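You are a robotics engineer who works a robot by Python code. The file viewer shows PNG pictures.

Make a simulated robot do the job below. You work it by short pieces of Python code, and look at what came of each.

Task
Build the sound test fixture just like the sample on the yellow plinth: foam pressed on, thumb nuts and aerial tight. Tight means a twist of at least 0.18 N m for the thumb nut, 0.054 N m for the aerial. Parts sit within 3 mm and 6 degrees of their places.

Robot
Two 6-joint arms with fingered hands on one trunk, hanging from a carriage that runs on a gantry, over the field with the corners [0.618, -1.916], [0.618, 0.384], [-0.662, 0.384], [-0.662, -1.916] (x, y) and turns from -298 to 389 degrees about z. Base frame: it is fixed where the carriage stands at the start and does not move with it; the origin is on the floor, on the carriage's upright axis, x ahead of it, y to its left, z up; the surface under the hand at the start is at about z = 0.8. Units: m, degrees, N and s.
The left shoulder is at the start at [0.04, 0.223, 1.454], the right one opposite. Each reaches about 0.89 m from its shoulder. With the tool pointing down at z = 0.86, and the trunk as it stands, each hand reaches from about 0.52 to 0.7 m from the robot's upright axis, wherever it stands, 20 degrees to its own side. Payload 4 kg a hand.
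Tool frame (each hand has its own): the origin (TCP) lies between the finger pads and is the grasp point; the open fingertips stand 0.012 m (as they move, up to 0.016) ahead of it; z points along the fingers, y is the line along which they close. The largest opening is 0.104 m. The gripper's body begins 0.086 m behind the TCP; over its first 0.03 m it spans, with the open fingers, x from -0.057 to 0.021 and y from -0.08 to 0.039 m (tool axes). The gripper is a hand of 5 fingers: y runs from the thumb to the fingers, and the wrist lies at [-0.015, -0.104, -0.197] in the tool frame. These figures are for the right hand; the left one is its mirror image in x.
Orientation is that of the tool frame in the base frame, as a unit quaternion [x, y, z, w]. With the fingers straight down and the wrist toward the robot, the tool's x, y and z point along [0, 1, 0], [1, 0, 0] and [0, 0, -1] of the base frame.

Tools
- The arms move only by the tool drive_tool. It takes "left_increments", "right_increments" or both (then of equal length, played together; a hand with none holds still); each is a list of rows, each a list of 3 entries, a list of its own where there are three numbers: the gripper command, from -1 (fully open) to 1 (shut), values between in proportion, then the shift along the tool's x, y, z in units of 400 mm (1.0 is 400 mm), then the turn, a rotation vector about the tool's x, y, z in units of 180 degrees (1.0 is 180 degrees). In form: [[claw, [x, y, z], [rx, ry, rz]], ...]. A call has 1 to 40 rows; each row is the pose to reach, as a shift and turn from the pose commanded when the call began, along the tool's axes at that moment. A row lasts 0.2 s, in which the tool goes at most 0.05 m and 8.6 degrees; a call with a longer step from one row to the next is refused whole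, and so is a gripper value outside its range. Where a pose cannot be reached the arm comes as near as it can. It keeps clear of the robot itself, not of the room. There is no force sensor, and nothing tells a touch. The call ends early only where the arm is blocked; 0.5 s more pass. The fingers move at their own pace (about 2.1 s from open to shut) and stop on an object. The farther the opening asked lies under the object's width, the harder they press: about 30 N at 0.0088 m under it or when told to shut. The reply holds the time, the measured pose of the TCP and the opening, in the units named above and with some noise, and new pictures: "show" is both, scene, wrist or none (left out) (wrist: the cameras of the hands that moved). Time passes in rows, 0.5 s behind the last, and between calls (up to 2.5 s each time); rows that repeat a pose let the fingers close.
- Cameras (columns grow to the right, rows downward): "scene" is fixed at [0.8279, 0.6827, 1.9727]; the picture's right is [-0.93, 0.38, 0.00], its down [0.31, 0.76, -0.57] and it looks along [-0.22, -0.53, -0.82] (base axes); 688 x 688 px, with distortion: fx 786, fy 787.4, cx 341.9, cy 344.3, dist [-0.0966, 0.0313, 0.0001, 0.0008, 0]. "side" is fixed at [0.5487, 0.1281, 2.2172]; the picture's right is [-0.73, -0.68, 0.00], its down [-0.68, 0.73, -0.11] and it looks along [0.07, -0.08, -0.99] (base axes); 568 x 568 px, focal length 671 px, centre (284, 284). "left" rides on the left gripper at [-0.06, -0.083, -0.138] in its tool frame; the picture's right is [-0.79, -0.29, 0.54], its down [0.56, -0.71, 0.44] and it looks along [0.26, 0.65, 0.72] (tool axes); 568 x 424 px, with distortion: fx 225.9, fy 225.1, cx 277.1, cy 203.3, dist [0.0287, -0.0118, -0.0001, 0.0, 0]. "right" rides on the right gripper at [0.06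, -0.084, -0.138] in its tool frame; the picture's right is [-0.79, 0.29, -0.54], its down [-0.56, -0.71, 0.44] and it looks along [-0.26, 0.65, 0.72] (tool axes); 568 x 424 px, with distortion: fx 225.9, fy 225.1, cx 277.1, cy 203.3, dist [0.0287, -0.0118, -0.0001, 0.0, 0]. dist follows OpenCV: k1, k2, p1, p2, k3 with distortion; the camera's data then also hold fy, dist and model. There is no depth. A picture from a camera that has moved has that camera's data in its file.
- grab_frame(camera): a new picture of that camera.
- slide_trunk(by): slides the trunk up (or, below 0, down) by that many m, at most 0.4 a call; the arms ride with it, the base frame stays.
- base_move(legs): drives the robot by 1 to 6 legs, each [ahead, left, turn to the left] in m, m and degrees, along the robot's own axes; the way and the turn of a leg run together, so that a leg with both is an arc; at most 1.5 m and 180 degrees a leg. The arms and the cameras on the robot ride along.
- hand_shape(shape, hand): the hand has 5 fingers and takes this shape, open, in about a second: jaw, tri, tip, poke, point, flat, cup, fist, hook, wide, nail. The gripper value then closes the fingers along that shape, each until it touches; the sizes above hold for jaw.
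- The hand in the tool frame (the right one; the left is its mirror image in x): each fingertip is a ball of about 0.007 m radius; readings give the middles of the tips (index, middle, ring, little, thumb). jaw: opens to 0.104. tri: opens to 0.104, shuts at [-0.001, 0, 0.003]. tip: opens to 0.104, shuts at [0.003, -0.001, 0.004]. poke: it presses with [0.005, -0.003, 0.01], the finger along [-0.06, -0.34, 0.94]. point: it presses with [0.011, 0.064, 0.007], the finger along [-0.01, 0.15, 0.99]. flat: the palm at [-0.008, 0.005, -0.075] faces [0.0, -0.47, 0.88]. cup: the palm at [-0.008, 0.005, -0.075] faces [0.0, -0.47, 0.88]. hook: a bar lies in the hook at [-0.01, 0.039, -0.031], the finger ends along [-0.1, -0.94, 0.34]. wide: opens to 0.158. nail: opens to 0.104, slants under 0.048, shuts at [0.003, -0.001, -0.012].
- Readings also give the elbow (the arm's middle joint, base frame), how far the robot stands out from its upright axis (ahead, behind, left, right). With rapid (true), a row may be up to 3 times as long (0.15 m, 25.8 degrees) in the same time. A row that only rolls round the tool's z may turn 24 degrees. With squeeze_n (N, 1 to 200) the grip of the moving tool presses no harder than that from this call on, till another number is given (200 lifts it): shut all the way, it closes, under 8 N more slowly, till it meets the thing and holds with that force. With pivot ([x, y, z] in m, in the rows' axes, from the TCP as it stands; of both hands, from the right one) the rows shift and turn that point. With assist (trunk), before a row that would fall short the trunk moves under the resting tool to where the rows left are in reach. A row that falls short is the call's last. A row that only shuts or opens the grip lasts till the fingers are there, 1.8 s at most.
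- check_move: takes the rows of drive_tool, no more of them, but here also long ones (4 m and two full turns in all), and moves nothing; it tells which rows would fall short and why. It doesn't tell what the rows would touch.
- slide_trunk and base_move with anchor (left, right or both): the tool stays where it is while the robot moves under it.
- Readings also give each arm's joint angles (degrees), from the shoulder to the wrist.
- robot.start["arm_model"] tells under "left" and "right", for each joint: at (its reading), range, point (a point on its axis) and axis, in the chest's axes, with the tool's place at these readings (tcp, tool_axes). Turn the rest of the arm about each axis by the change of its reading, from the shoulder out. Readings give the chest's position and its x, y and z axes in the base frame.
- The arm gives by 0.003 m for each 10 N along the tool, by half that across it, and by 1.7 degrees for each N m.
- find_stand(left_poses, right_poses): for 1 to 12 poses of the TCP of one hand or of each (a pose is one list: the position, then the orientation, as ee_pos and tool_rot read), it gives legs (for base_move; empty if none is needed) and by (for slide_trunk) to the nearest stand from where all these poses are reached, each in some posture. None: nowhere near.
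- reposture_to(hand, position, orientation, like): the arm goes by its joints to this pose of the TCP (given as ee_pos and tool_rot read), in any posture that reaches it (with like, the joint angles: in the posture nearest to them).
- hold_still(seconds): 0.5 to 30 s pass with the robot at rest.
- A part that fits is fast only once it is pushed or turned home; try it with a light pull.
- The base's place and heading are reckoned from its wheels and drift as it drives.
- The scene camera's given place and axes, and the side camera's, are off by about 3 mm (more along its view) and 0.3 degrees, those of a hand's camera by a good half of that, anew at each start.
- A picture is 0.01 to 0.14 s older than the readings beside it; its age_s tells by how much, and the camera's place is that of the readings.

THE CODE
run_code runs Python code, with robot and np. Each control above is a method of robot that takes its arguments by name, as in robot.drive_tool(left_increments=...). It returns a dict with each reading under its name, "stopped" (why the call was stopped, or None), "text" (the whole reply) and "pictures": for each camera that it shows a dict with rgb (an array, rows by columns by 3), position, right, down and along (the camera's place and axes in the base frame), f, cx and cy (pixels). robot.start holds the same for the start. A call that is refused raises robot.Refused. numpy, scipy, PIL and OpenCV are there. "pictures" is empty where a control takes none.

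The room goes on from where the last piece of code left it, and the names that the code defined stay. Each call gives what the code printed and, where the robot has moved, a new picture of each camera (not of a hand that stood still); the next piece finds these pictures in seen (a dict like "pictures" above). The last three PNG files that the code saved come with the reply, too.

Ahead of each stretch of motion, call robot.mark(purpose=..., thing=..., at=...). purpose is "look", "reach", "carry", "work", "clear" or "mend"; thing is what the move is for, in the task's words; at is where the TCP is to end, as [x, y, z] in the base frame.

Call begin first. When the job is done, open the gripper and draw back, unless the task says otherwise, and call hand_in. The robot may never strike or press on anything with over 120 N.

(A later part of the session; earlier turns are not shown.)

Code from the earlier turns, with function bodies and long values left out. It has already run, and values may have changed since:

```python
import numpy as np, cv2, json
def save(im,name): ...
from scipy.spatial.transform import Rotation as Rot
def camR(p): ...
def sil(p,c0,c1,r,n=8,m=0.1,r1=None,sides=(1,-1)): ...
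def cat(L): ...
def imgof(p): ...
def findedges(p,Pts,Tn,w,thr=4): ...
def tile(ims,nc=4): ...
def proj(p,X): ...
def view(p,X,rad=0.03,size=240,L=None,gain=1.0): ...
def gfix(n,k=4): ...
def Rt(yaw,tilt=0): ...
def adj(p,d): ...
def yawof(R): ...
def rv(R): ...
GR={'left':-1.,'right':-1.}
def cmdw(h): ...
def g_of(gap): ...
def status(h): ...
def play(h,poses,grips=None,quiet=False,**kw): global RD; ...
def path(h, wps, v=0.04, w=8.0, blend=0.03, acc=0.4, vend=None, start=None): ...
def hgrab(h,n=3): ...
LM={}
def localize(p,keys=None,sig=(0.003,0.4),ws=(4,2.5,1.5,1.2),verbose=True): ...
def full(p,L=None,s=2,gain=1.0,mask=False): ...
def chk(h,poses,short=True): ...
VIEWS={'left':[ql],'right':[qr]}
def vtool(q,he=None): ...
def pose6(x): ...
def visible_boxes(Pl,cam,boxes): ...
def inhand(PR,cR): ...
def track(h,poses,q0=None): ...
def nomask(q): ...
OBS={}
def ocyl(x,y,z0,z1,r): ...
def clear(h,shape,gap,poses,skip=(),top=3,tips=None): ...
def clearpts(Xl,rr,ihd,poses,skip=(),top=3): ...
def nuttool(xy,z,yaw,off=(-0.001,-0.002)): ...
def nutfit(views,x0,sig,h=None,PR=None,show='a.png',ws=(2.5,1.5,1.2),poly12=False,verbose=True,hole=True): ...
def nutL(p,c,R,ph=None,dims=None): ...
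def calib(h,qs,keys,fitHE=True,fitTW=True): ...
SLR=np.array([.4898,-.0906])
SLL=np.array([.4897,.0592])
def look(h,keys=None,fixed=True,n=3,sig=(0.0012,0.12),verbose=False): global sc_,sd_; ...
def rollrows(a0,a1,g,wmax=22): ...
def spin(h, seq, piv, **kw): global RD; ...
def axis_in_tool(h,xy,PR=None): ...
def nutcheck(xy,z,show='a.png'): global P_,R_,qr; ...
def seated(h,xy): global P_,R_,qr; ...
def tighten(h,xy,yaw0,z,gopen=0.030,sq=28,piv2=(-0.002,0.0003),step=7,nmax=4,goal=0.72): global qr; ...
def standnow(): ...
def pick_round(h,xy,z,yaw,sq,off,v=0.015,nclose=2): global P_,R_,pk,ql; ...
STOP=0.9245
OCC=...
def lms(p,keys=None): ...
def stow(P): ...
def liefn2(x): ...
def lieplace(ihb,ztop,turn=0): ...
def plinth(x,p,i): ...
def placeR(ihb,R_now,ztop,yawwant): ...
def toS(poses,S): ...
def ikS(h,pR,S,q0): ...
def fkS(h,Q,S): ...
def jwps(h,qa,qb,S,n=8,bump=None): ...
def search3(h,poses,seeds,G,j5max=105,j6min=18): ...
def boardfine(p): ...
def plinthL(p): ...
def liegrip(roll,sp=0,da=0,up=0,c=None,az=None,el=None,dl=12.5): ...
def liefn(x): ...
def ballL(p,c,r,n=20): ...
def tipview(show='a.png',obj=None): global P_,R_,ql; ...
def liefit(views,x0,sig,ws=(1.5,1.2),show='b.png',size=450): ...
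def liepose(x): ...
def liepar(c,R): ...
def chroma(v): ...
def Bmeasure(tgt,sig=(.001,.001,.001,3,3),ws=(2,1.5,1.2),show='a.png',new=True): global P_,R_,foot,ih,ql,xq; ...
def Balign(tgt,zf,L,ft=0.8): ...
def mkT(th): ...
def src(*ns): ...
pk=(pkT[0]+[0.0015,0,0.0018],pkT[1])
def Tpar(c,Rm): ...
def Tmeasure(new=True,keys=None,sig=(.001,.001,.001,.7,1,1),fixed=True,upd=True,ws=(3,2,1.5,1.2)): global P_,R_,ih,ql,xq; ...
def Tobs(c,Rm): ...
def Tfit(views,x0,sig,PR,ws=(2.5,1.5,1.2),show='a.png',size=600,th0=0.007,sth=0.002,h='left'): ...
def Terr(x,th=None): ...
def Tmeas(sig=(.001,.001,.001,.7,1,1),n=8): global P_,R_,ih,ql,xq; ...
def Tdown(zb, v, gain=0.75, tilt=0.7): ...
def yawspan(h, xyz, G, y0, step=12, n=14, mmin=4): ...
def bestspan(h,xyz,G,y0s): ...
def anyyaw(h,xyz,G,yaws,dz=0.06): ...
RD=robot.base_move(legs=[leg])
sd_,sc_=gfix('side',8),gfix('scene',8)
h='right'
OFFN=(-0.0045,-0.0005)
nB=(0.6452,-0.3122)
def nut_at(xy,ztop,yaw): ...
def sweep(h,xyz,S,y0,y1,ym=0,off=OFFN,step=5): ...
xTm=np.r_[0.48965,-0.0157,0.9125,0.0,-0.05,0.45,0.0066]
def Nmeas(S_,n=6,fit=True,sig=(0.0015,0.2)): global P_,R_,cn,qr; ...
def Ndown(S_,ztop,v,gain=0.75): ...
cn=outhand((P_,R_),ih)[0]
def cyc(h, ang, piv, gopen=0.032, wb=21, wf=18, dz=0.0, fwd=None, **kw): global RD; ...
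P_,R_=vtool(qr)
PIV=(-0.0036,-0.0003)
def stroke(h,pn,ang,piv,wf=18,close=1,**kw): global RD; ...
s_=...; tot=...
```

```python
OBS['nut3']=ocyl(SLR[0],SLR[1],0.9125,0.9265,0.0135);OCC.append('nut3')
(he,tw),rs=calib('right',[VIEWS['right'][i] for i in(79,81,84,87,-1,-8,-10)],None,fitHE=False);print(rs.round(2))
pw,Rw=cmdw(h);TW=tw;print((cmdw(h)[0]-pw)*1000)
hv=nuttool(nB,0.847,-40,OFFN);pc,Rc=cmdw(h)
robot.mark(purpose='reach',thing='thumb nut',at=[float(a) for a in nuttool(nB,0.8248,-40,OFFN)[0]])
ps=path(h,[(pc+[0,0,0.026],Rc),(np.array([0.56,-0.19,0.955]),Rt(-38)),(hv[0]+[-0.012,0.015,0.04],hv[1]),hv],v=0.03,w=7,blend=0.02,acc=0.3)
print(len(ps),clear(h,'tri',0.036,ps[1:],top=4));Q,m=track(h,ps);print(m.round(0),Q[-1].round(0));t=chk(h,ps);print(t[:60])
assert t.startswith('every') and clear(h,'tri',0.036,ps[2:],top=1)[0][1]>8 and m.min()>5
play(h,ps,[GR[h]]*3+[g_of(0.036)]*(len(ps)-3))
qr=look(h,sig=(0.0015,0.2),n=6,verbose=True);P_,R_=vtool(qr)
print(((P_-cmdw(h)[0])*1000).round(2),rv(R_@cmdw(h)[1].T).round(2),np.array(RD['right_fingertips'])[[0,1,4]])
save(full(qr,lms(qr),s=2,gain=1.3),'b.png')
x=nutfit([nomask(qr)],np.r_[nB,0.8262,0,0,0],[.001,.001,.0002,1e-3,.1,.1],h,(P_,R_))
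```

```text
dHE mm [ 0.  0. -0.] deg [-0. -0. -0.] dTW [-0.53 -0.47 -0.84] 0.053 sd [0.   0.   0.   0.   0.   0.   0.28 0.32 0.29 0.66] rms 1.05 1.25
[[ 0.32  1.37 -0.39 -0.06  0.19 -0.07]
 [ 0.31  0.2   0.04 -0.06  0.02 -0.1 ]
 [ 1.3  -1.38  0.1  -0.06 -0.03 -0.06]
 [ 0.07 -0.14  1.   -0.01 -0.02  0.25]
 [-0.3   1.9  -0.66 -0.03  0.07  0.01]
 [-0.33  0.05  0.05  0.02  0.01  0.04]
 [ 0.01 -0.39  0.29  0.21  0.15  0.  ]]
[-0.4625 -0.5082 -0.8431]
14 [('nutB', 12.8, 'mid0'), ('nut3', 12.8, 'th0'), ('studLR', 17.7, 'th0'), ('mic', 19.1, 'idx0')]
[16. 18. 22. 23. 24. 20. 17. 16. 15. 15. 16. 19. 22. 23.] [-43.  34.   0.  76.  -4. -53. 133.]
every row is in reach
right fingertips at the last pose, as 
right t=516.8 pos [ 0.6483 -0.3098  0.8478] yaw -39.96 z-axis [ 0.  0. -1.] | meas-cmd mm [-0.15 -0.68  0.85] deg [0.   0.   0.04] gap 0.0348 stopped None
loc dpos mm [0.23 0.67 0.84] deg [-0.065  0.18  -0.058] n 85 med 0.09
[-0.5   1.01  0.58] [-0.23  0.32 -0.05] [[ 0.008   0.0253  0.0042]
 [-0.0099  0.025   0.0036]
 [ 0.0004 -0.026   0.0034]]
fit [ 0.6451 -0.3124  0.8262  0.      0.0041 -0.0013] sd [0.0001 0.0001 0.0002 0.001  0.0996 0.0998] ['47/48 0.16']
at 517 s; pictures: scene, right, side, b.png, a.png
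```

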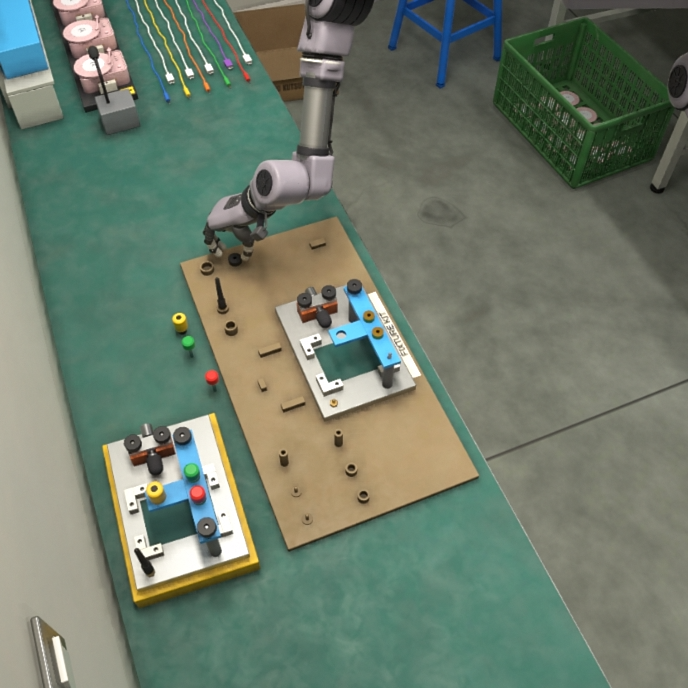

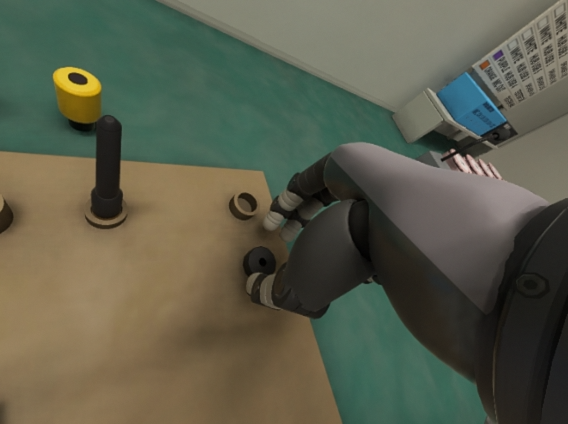

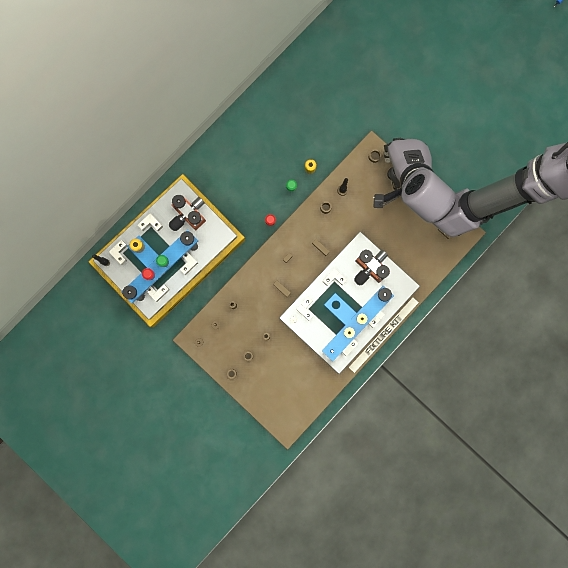

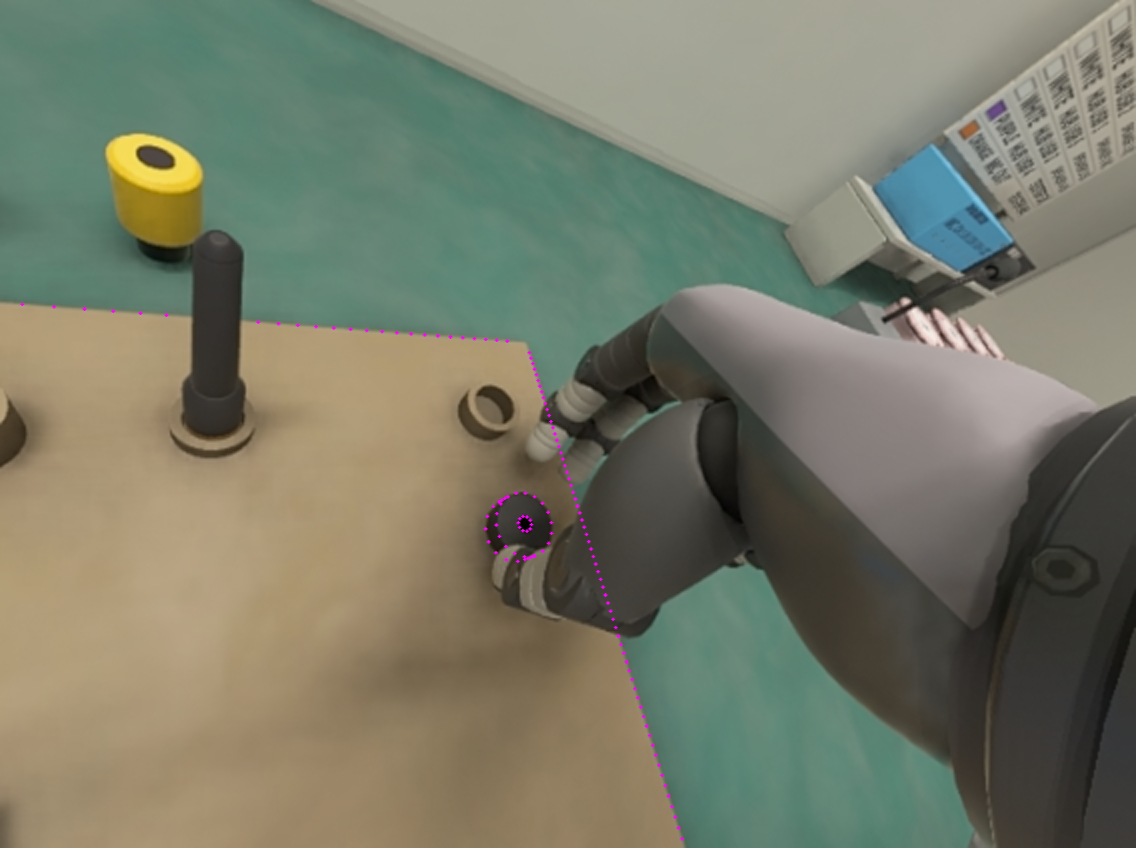

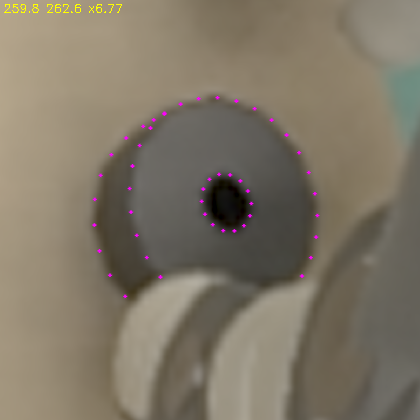

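```python
pick_round(h,nB,0.8250,-40,12,OFFN,v=0.01)
LM.pop('nutB');OBS.pop('nutB')
qr=look(h,sig=(0.0012,0.15),n=6,verbose=True);P_,R_=vtool(qr)
print(((P_-pk[0])*1000).round(2),np.array(RD['right_fingertips'])[[0,1,4]])
x=nutfit([nomask(qr),sc_],np.r_[nB,0.8262,0,0,0],[.002,.002,.0003,1e-3,1,1],h,(P_,R_),show='a.png')
ih=inhand((P_,R_),pose6(x));print(ih[0]*1000,ih[1][:,2])
ih=(ih[0],np.diag([1.,-1,-1]))
hv=nut_at(SLL,0.9445,120);pc,Rc=cmdw(h)
ps=path(h,[(pc+[-0.002,0.002,0.03],Rc),(pc+[-0.04,0.05,0.10],Rt(-38)),(np.array([0.55,-0.12,0.965]),Rt(-5)),(np.array([0.515,-0.02,0.968]),Rt(45)),(hv[0]+[0.003,-0.008,0.018],Rt(110)),hv],v=0.03,w=8,blend=0.02,acc=0.3)
print(len(ps),clear(h,'tri',0.024,ps[2:],top=4),clearpts([[0,0,-0.007]],0.015,ih,ps[2:-3]));Q,m=track(h,ps);print(m.round(0),Q[-1].round(0));t=chk(h,ps);print(t[:60])
```

```text
right t=519.4 pos [ 0.6475 -0.3109  0.8229] yaw -39.96 z-axis [ 0.0019  0.0053 -1.    ] | meas-cmd mm [-1.45 -0.77 -1.47] deg [ 0.08  0.21 -0.01] gap 0.018 stopped None
loc dpos mm [0.67 0.37 0.2 ] deg [0.079 0.111 0.105] n 53 med 0.05
[-1.55 -0.52 -0.87] [[ 0.0073  0.0128  0.004 ]
 [-0.0106  0.016   0.0043]
 [ 0.0001 -0.0179  0.003 ]]
fit [ 0.6446 -0.3133  0.8261  0.      0.2736 -0.0021] sd [0.0002 0.0002 0.0003 0.001  0.8541 0.8894] ['29/34 0.27', '40/42 0.24']
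[-4.3259  0.5425 -2.0364] [ 0.0026 -0.0004 -1.    ]
28 [('studLL', 12.3, 'mid0'), ('T1', 19.0, 'idx0'), ('bushR', 19.8, 'th0'), ('postL', 28.1, 'mid0')] [('studLL', 17.3), ('bushR', 23.3), ('T1', 28.3)]
[23. 23. 19. 15. 13. 12. 13. 15. 17. 19. 20. 20. 21. 21. 22. 23. 24. 24. 25. 26. 27. 28. 29. 29. 31. 33. 36. 37.] [-23.  36.   0. 107.  61. -54. -50.]
every row is in reach
right fingertips at the last pose, as
at 519 s; pictures: scene, right, side, a.png
```

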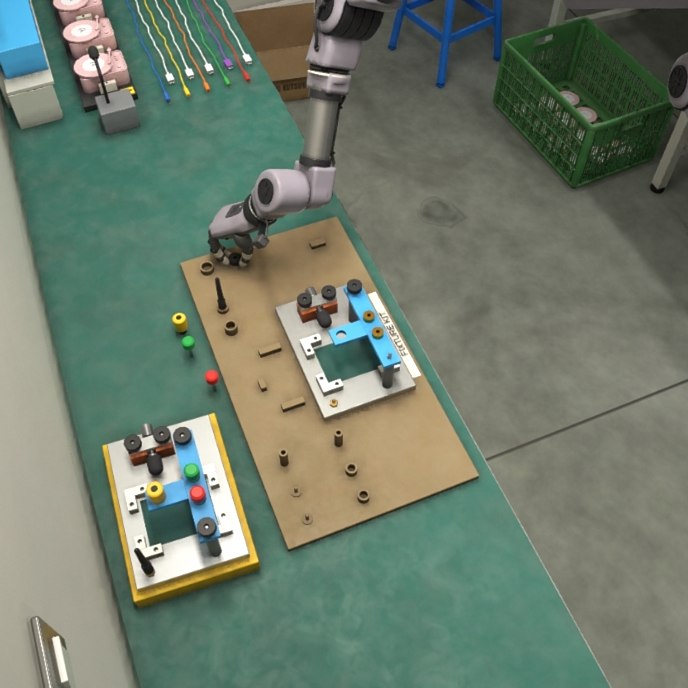

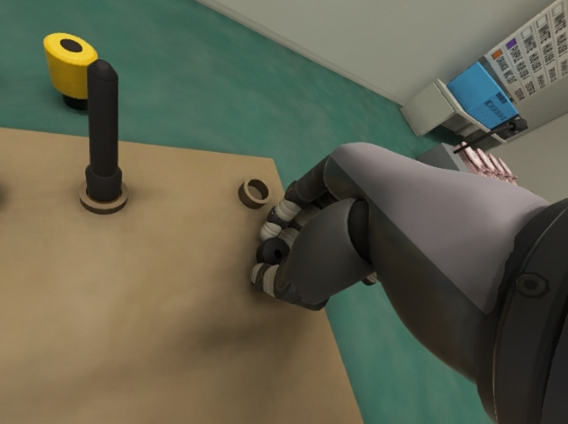

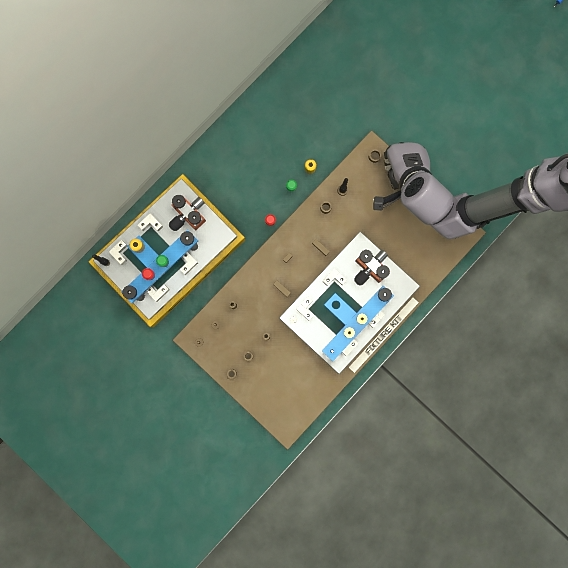

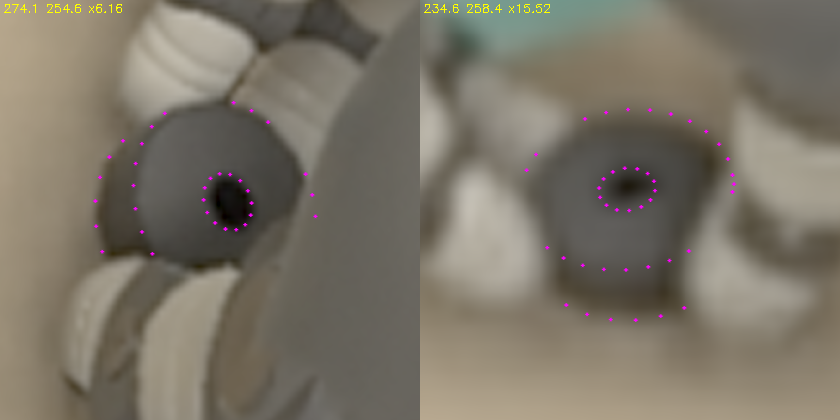

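```python
robot.mark(purpose='carry',thing='thumb nut',at=[float(a) for a in nut_at(SLL,0.930,120)[0]])
play(h,ps)
Nmeas(SLL,sig=(0.002,0.3))
save(full(qr,lms(qr),s=2,gain=1.3),'b.png')
for keys in(['plate','board'],['T'],['T','plate']):
    q=localize(dict(qr),keys,sig=(0.002,0.25),ws=(1.5,1.2),verbose=True);p_,R__=vtool(q);c=p_+R__@ih[0];print(keys,((c-np.r_[SLL[:2],STOP+0.014])*1000).round(2))
```

```text
right t=525.5 pos [0.4862 0.0565 0.9427] yaw 120.00 z-axis [-0.0005  0.0019 -1.    ] | meas-cmd mm [ 0.02 -0.07  0.29] deg [0.11 0.03 0.  ] gap 0.0166 stopped None
nut-stud [ 0.02 -0.43] top 0.9480 bottom-studtop 9.5 tilt [0.48 0.77 0.  ] pos-cmd [-0.  -0.4  3.5] fit-pred [-0.09 -0.01 -0.  ] [  7.3  12.8 -10.3  14.5   0.1 -17.9]
loc dpos mm [-0.29 -0.64  3.57] deg [-0.494 -0.149  0.613] n 85 med 0.12
['plate', 'board'] [-1.03 -2.12 12.19]
loc dpos mm [ 0.85  0.04 -1.38] deg [0.023 0.032 0.196] n 37 med 0.23
['T'] [ 0.44 -0.29  8.14]
loc dpos mm [-1.17  0.9  -3.68] deg [-0.17  -0.887  0.438] n 77 med 0.31
['T', 'plate'] [0.17 0.17 5.72]
at 526 s; pictures: scene, right, side, a.png, b.png
```

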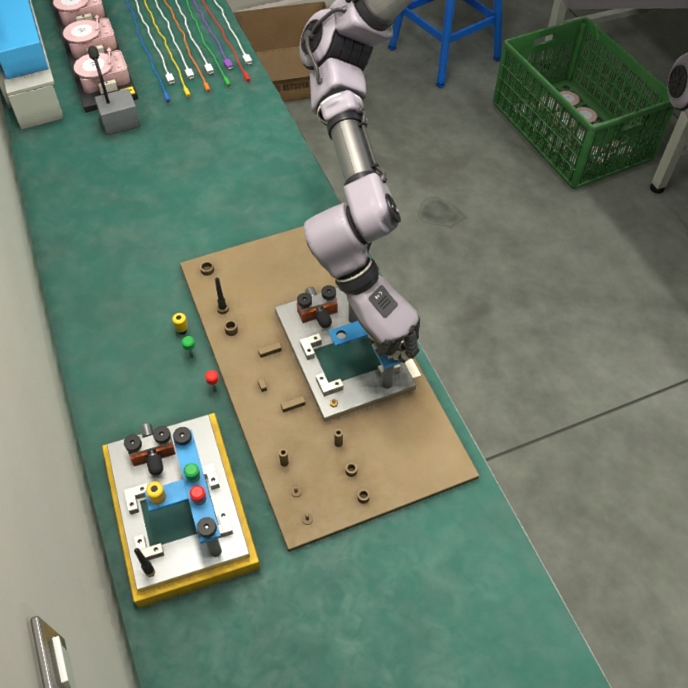

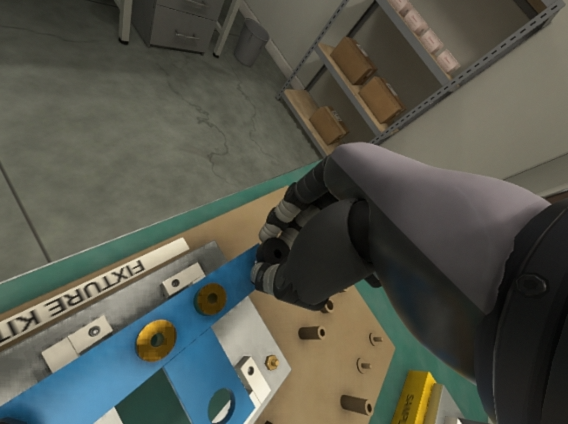

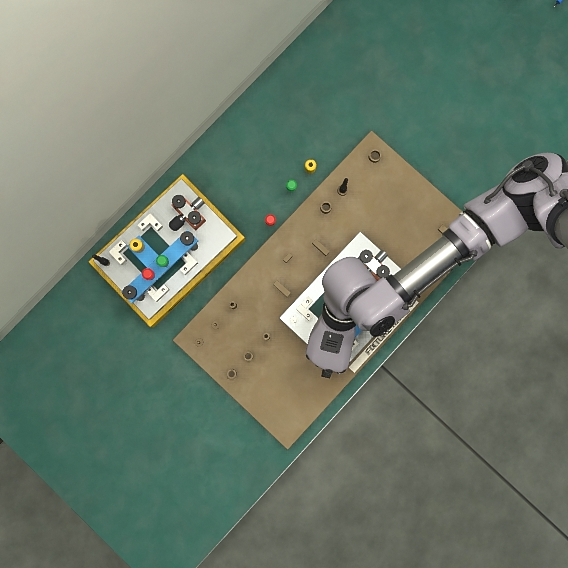

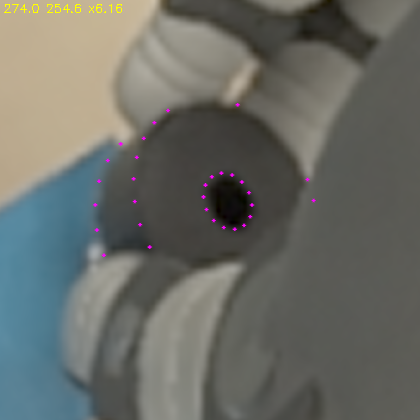

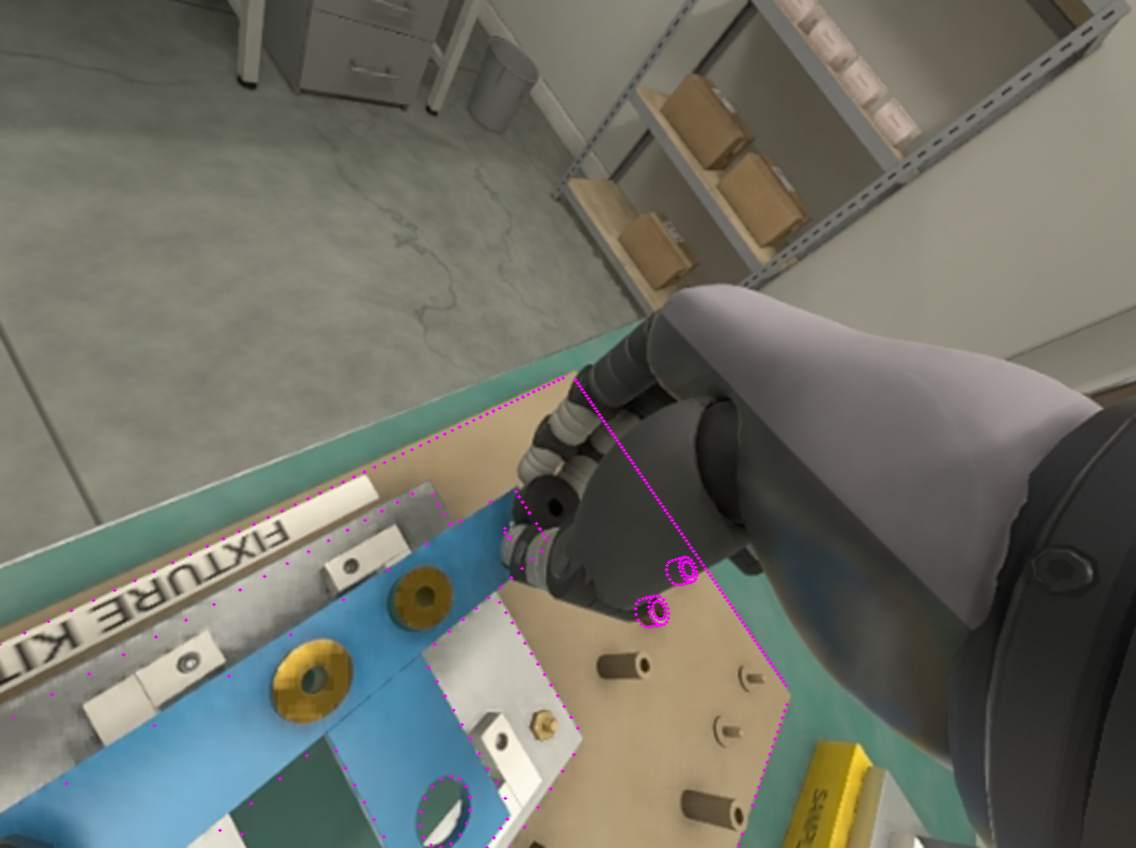

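```python
p=hgrab(h,8)
save(full(p,lms(p),s=2.5,gain=1.5)[400:],'a.png')
for ws in((1.5,1.2),(2,1.5,1.2),(1.2,1.0)):
  for keys in(None,['T','plate']):
    q=localize(p,keys,sig=(0.001,0.15),ws=ws,verbose=True);p_,R__=vtool(q);c=p_+R__@ih[0];print(keys,((c-np.r_[SLL[:2],STOP+0.014])*1000).round(2))
save(full(q,lms(q),s=2.5,gain=1.5)[400:],'b.png')
```

```text
loc dpos mm [ 1.75  1.   -0.86] deg [ 0.102 -0.229  0.019] n 184 med 0.12
None [0.26 0.05 4.77]
loc dpos mm [ 0.36  0.38 -0.42] deg [ 0.171 -0.073  0.145] n 39 med 0.10
['T', 'plate'] [-1.73 -0.37  5.3 ]
loc dpos mm [ 1.28  1.81 -0.42] deg [-0.073 -0.325  0.034] n 193 med 0.10
None [-0.    0.45  4.92]
loc dpos mm [ 0.35  0.54 -0.33] deg [ 0.138 -0.074  0.137] n 40 med 0.20
['T', 'plate'] [-1.72 -0.29  5.32]
loc dpos mm [ 0.94  0.62 -0.36] deg [ 0.159 -0.169 -0.105] n 162 med 0.44
None [-0.46 -0.23  5.36]
loc dpos mm [ 0.13  0.42 -0.06] deg [ 0.131 -0.083  0.135] n 39 med 0.30
['T', 'plate'] [-1.91 -0.43  5.58]
at 526 s; pictures: a.png, b.png
```

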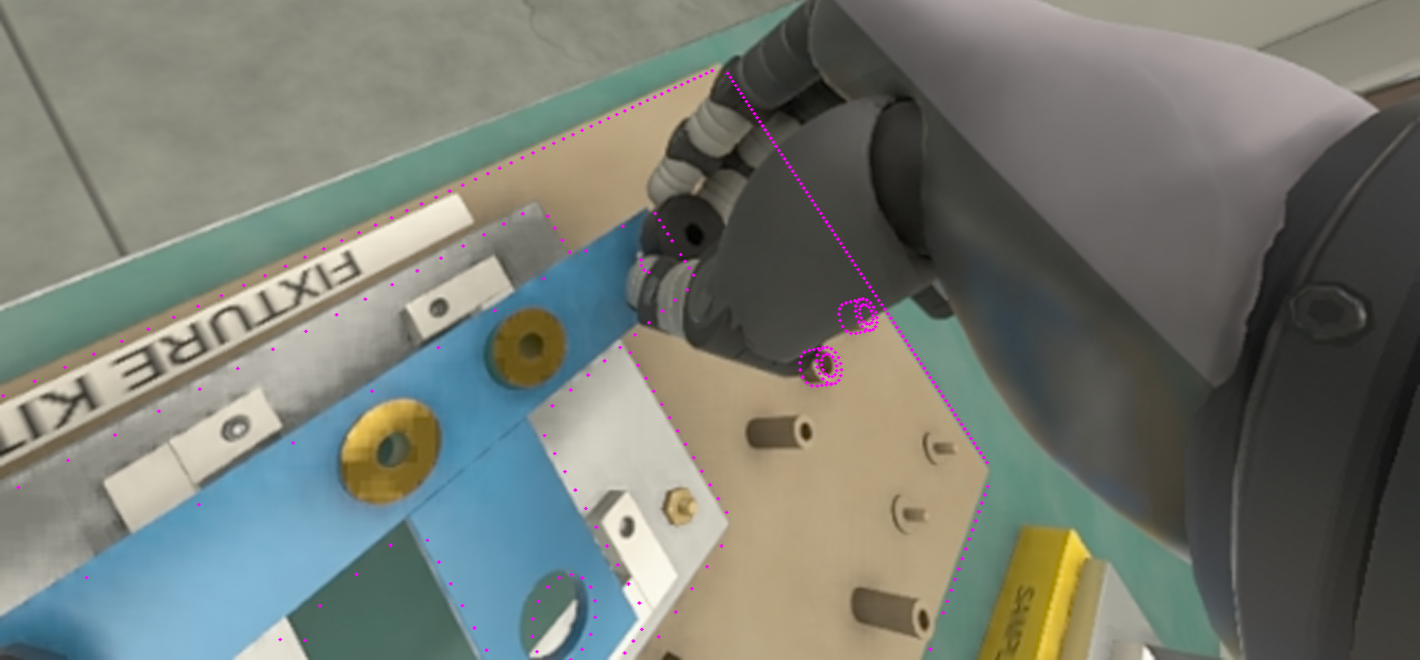

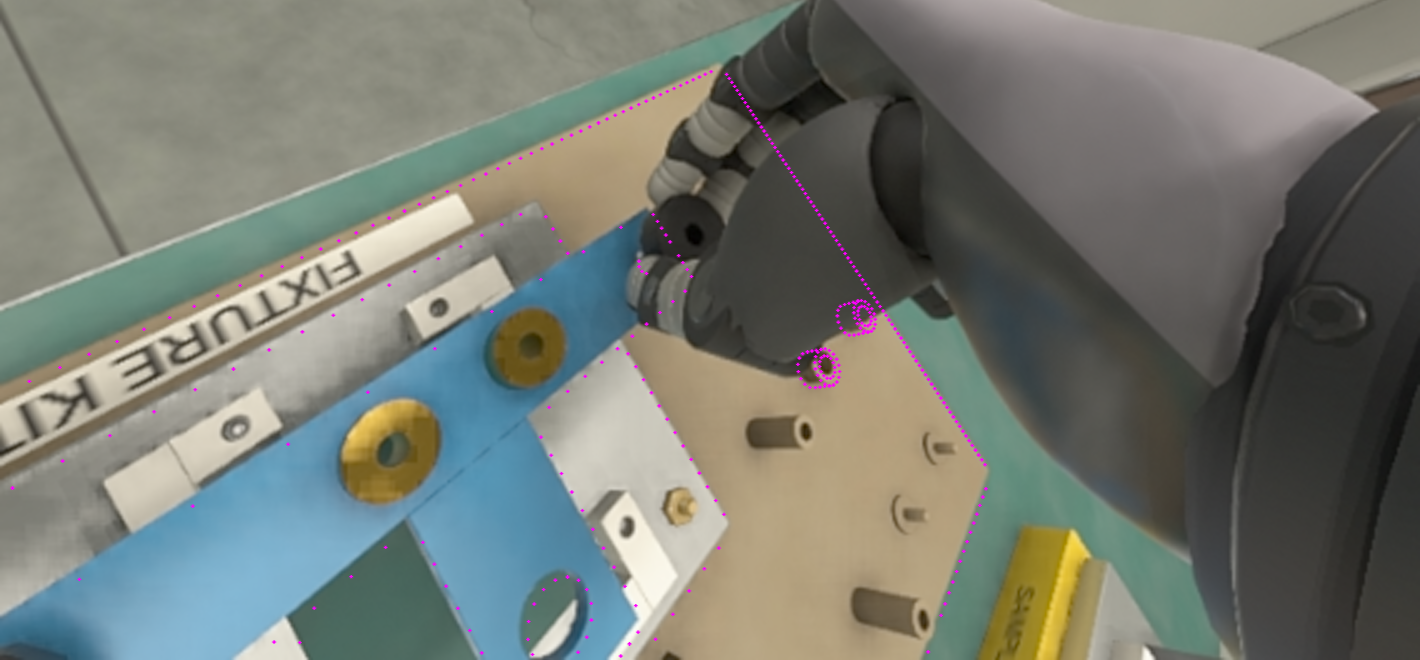

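```python
_soT=mkT(0.0066);_PT,_TT=cat(_soT['L'])
def lmT(p):
    c,R=pose6(xTm);v=visible_boxes(_PT,R.T@(p['position']-c),_soT['B'])&(_PT[:,2]>-0.001)
    return [(_PT[v]@R.T+c,_TT[v]@R.T)]
LM['T']=lmT
def rloc(p,keys=None,starts=None,sig=(0.003,0.4),verbose=True):
    best=None
    for d in (starts or [(0,0,0),(2,0,0),(-2,0,0),(0,2,0),(0,-2,0),(4,0,0),(-4,0,0)]):
        p2=adj(p,np.r_[np.array(d)*1e-3,0,0,0])
        for k in('mask','raw','tool','h','sm','f32'):
            if k in p:p2[k]=p[k]
        q=localize(p2,keys,sig=sig,ws=(4,2.5,1.5,1.2),verbose=False)
        Pts,Tn=cat(lms(q,keys));uv=proj(q,Pts);ok=(uv[:,0]>4)&(uv[:,0]<563)&(uv[:,1]>4)&(uv[:,1]<419)
        u,n,wt=findedges(q,Pts[ok],Tn[ok],1.2);e=((proj(q,Pts[ok])-u)*n).sum(1);sc=((wt>0)*np.exp(-(e/0.35)**2)).sum()
        if verbose: print(d,round(sc,1),(wt>0).sum(),((vtool(q)[0]-cmdw(p['h'])[0])*1000).round(2),rv(vtool(q)[1]@cmdw(p['h'])[1].T).round(2))
        if best is None or sc>best[0]: best=(sc,q)
    return best[1]
q=rloc(p);save(full(q,lms(q),s=2.5,gain=1.5)[400:],'b.png')
p_,R__=vtool(q);c=p_+R__@ih[0];print(((c-np.r_[SLL[:2],STOP+0.014])*1000).round(2))
```

```text
(0, 0, 0) 165.5 238 [-0.16  0.61 -1.01] [ 0.04 -0.34  0.17]
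(2, 0, 0) 165.7 238 [-0.16  0.62 -1.05] [ 0.05 -0.34  0.17]
(-2, 0, 0) 55.6 125 [-3.16  1.36 -2.15] [ 0.79 -0.36 -1.02]
(0, 2, 0) 165.3 239 [-0.17  0.59 -0.99] [ 0.04 -0.35  0.17]
(0, -2, 0) 165.8 239 [-0.14  0.59 -1.08] [ 0.08 -0.33  0.16]
(4, 0, 0) 165.7 238 [-0.15  0.62 -1.05] [ 0.06 -0.34  0.17]
(-4, 0, 0) 75.0 119 [-5.74  1.04 -0.82] [-0.06 -0.92 -0.4 ]
[-0.16  0.6   4.95]
at 526 s; pictures: b.png
```

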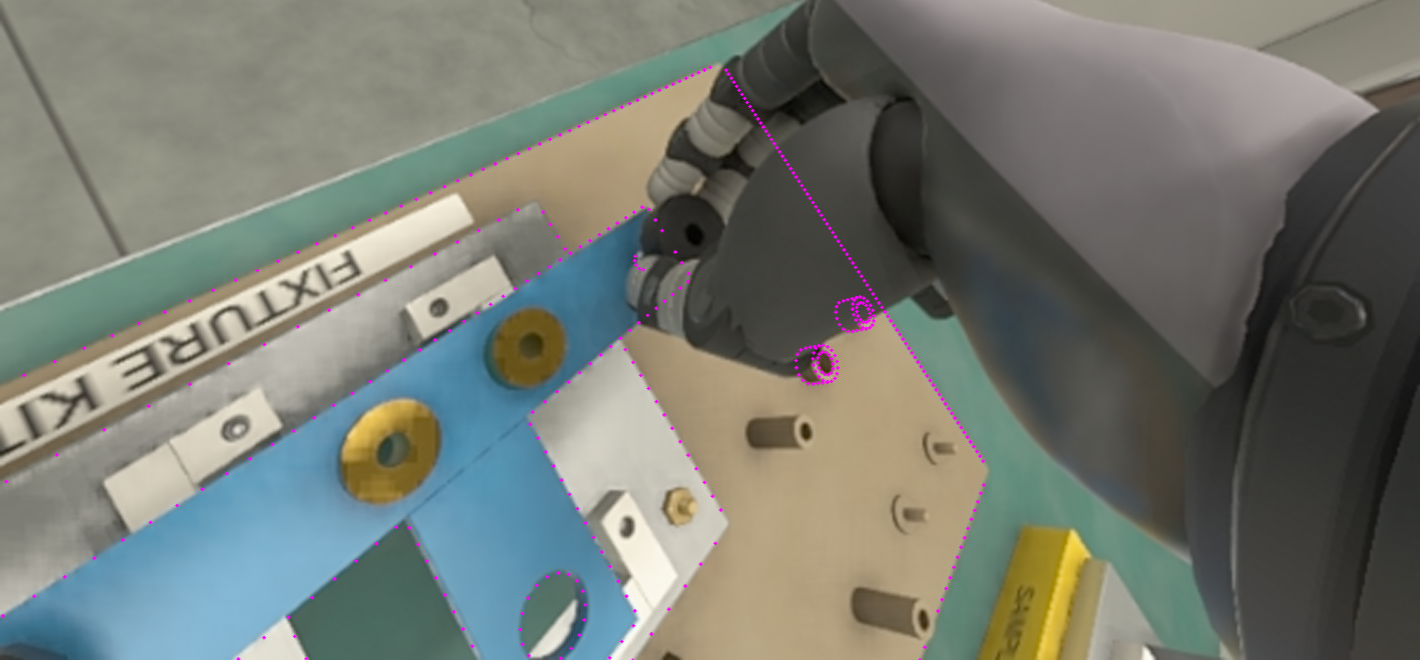

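```python
VIEWS['right'][-1]=q
DL={'right':np.zeros(6),'left':np.zeros(6)}
def score(q,keys=None):
    Pts,Tn=cat(lms(q,keys));uv=proj(q,Pts);ok=(uv[:,0]>4)&(uv[:,0]<563)&(uv[:,1]>4)&(uv[:,1]<419)
    u,n,wt=findedges(q,Pts[ok],Tn[ok],1.2);e=((proj(q,Pts[ok])-u)*n).sum(1);return ((wt>0)*np.exp(-(e/0.35)**2)).sum(),(wt>0).sum()
def dcam(q,p): return np.r_[q['position']-p['position'],Rot.from_matrix(camR(q).T@camR(p)).as_rotvec()]
def look(h,keys=None,fixed=True,n=3,sig=(0.0012,0.12),verbose=False):
    global sd_,sc_
    p=hgrab(h,n);imgof(p);best=None
    for d in (np.zeros(6),DL[h]):
        p2=adj(p,d)
        for k in('mask','raw','tool','h','sm','f32'):
            if k in p:p2[k]=p[k]
        q=localize(p2,keys,sig=sig,ws=(3,2,1.2),verbose=False);s=score(q,keys)
        if best is None or s[0]>best[0][0]*1.03: best=(s,q)
    s,q=best;DL[h]=dcam(q,p)
    if verbose or s[0]<0.55*s[1]: print('loc',(DL[h][:3]*1000).round(2),np.degrees(DL[h][3:]).round(2),'score %.0f/%d'%s)
    VIEWS[h].append(q)
    if fixed: sd_,sc_=gfix('side',n),gfix('scene',n)
    return q
DL['right']=dcam(q,p);print(DL['right'],dcam(adj(p,DL['right']),q))
Nmeas(SLL,sig=(0.002,0.3))
Ndown(SLL,STOP+0.014+0.0012,0.003)
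```

```text
[ 0.001   0.0022 -0.0002 -0.0032 -0.0069  0.0014] [ 0.  0.  0. -0. -0.  0.]
nut-stud [-0.19  0.62] top 0.9435 bottom-studtop 5.0 tilt [ 0.05 -0.34  0.  ] pos-cmd [-0.2  0.6 -1. ] fit-pred [-0.08  0.01 -0.  ] [  7.3  12.8 -10.3  14.5   0.1 -17.9]
nut-stud [-0.12  0.51] top 0.9396 bottom-studtop 1.1 tilt [ 0.07 -0.27  0.  ] pos-cmd [-0.3  1.  -1.2] fit-pred [-0.17 -0.24 -0.  ] [  7.3  12.8 -10.3  14.5   0.1 -17.9]
lag -0.1
at 527 s; pictures: scene, right, side, a.png
```

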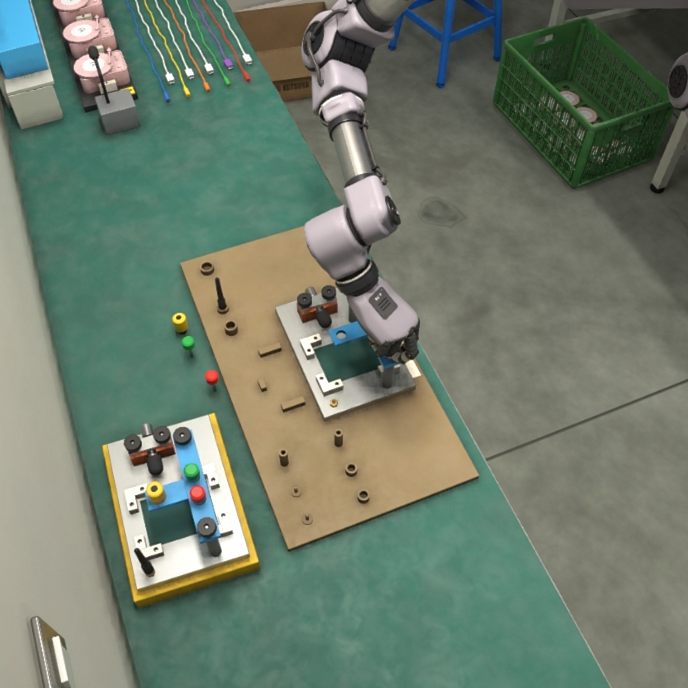

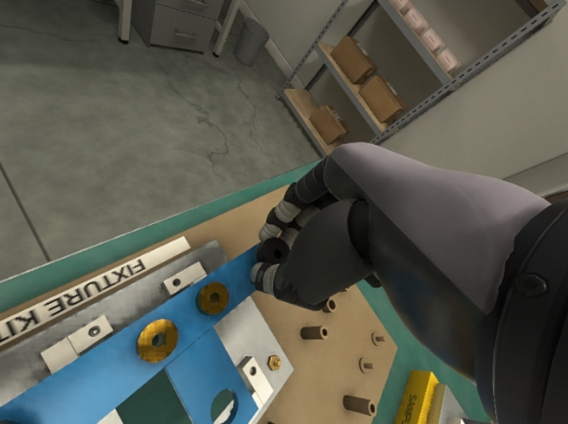

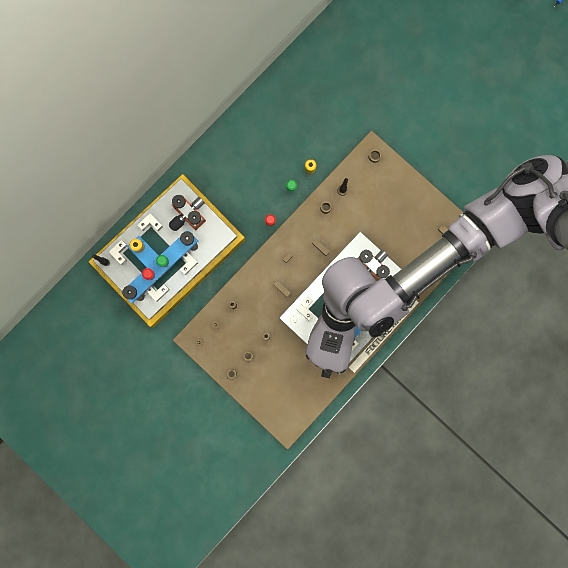

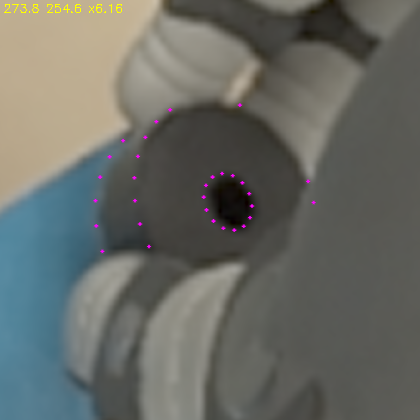

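```python
z0=cn[2]
Ndown(SLL,0.9350,0.002,gain=0.6)
if cn[2]<0.9360:
    Ndown(SLL,0.9290,0.002,gain=0.4)
print(cmdw(h)[0],axis_in_tool(h,SLL[:2]),axis_in_tool(h,SLL[:2],(P_,R_)))
p,R=cmdw(h);print(clear(h,'tri',0.032,[nuttool(SLL[:2],0.9245,y,PIV) for y in np.arange(-62,200,12)],skip=('stud',)))
ys,Q,M=sweep('right',[.4897,.0592,.927],standnow(),-100,240,ym=60);print(ys[[0,-1]],M[:4],M[-4:])
```

```text
nut-stud [0.89 0.39] top 0.9370 bottom-studtop -1.5 tilt [ 0.08 -0.27  0.  ] pos-cmd [0.7 1.2 0.8] fit-pred [-0.1   0.15  0.  ] [  7.3  12.8  -9.3  14.8   0.1 -17.9]
lag 2.0
[0.4864 0.0558 0.9341] [-0.0045  0.0013] [-0.0034  0.0007]
[('T1', 1.0, 'mid0'), ('bushR', 6.9, 'th0'), ('postL', 13.8, 'mid0')]
[-70 200] [ 3.5504  5.7774  8.161  10.6837] [12.4151  9.1768  6.1625  3.3955]
at 528 s; pictures: scene, side, a.png
```

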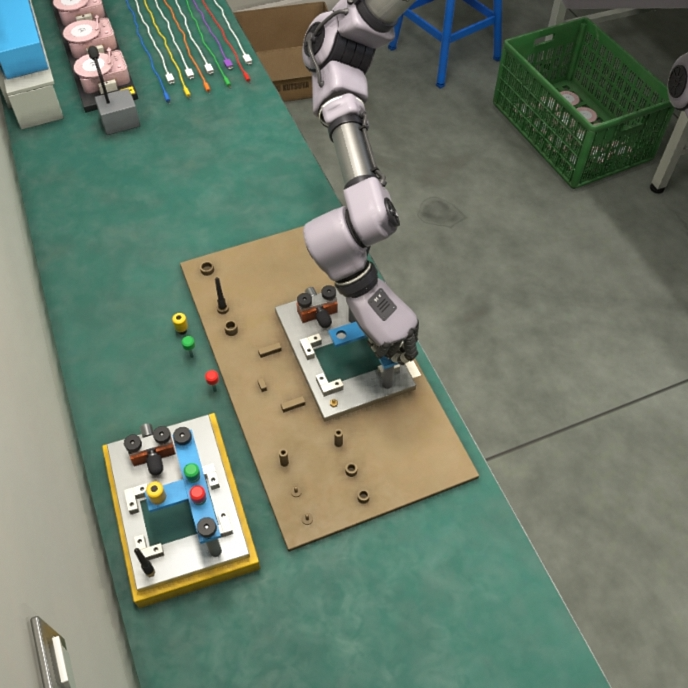

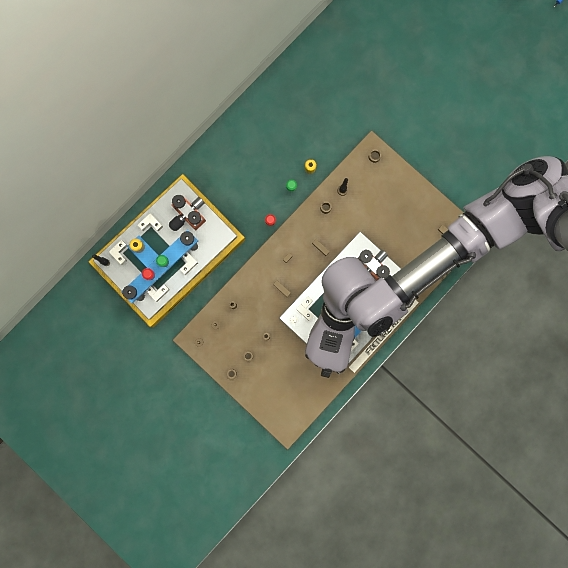

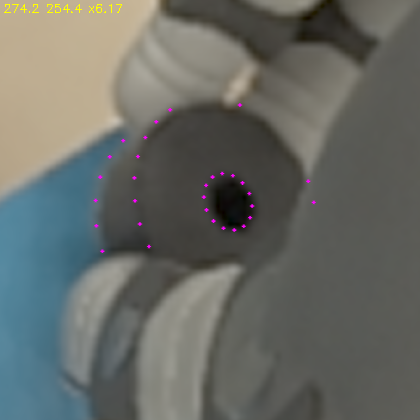

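```python
status(h)
Ndown(SLL,0.9342,0.0015,gain=0.7);status(h)
```

```text
right t=527.8 pos [0.4867 0.0565 0.9347] yaw 119.89 z-axis [-0.001   0.0039 -1.    ] | meas-cmd mm [0.3  0.7  0.64] deg [ 0.22  0.06 -0.11] gap 0.0165 stopped None
nut-stud [0.86 0.6 ] top 0.9359 bottom-studtop -2.6 tilt [ 0.18 -0.29 -0.  ] pos-cmd [1.3 1.7 2.5] fit-pred [-0.04  0.81  0.01] [  7.3  11.5  -9.3  14.8   0.1 -17.9]
lag 1.7
right t=528.9 pos [0.4877 0.0566 0.9344] yaw 120.00 z-axis [-0.0001  0.0082 -1.    ] | meas-cmd mm [1.93 1.07 3.11] deg [0.47 0.01 0.  ] gap 0.0172 stopped None
at 529 s; pictures: scene, side, a.png
```

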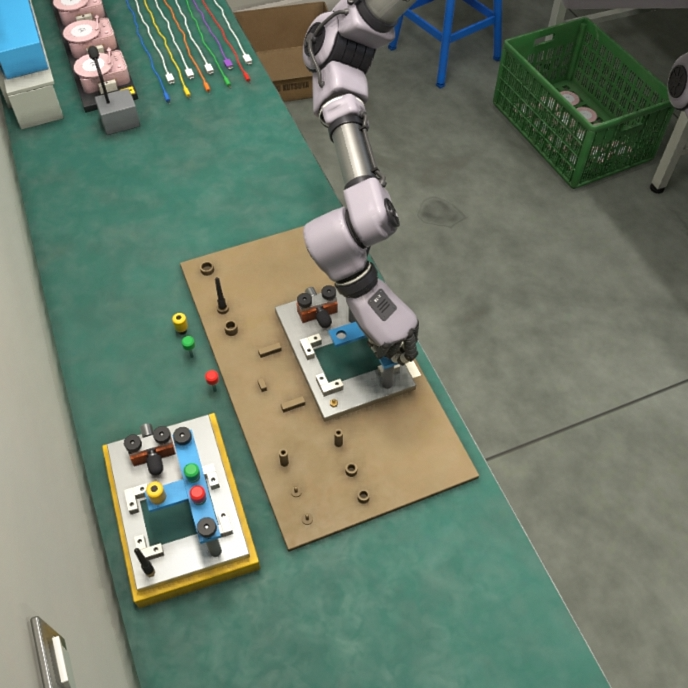

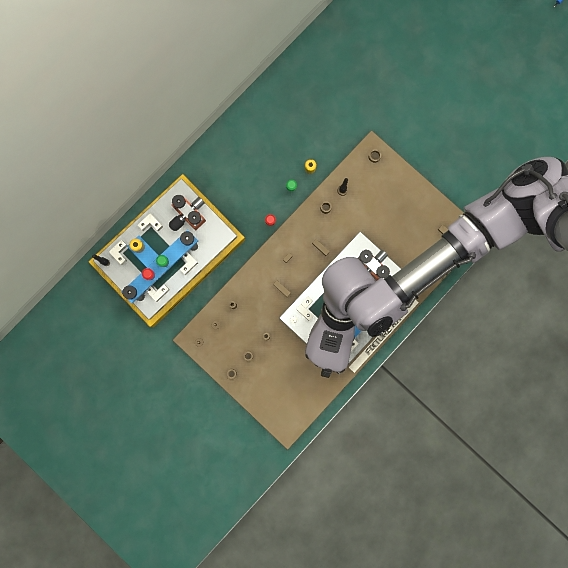

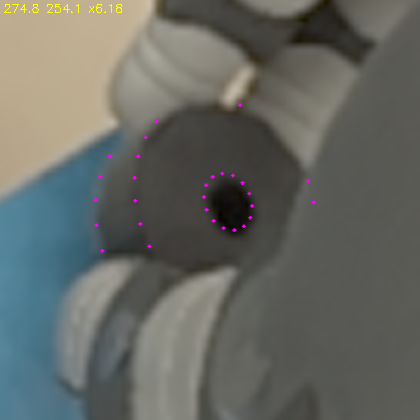

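```python
qr=look(h,n=12,sig=(0.002,0.3),verbose=True);P_,R_=vtool(qr)
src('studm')
Ls=lambda p:sil(p,np.r_[SLL[:2],0.9125],np.r_[SLL[:2],0.923],0.0025,5)
X=np.r_[SLL[:2],0.925]
save(tile([view(qr,X,0.025,700,None,2.0),view(sc_,X,0.03,700,None,1.8),view(qr,X,0.025,700,Ls(qr)+nutL(qr,np.r_[SLL[:2],0.937],np.eye(3)),2.0),view(sc_,X,0.03,700,Ls(sc_)+nutL(sc_,np.r_[SLL[:2],0.937],np.eye(3)),1.8)],2),'a.png')
```

```text
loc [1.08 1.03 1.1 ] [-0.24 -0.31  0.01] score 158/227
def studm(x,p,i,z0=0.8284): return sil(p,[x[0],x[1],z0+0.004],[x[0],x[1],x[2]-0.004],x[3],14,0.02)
at 529 s; pictures: a.png
```

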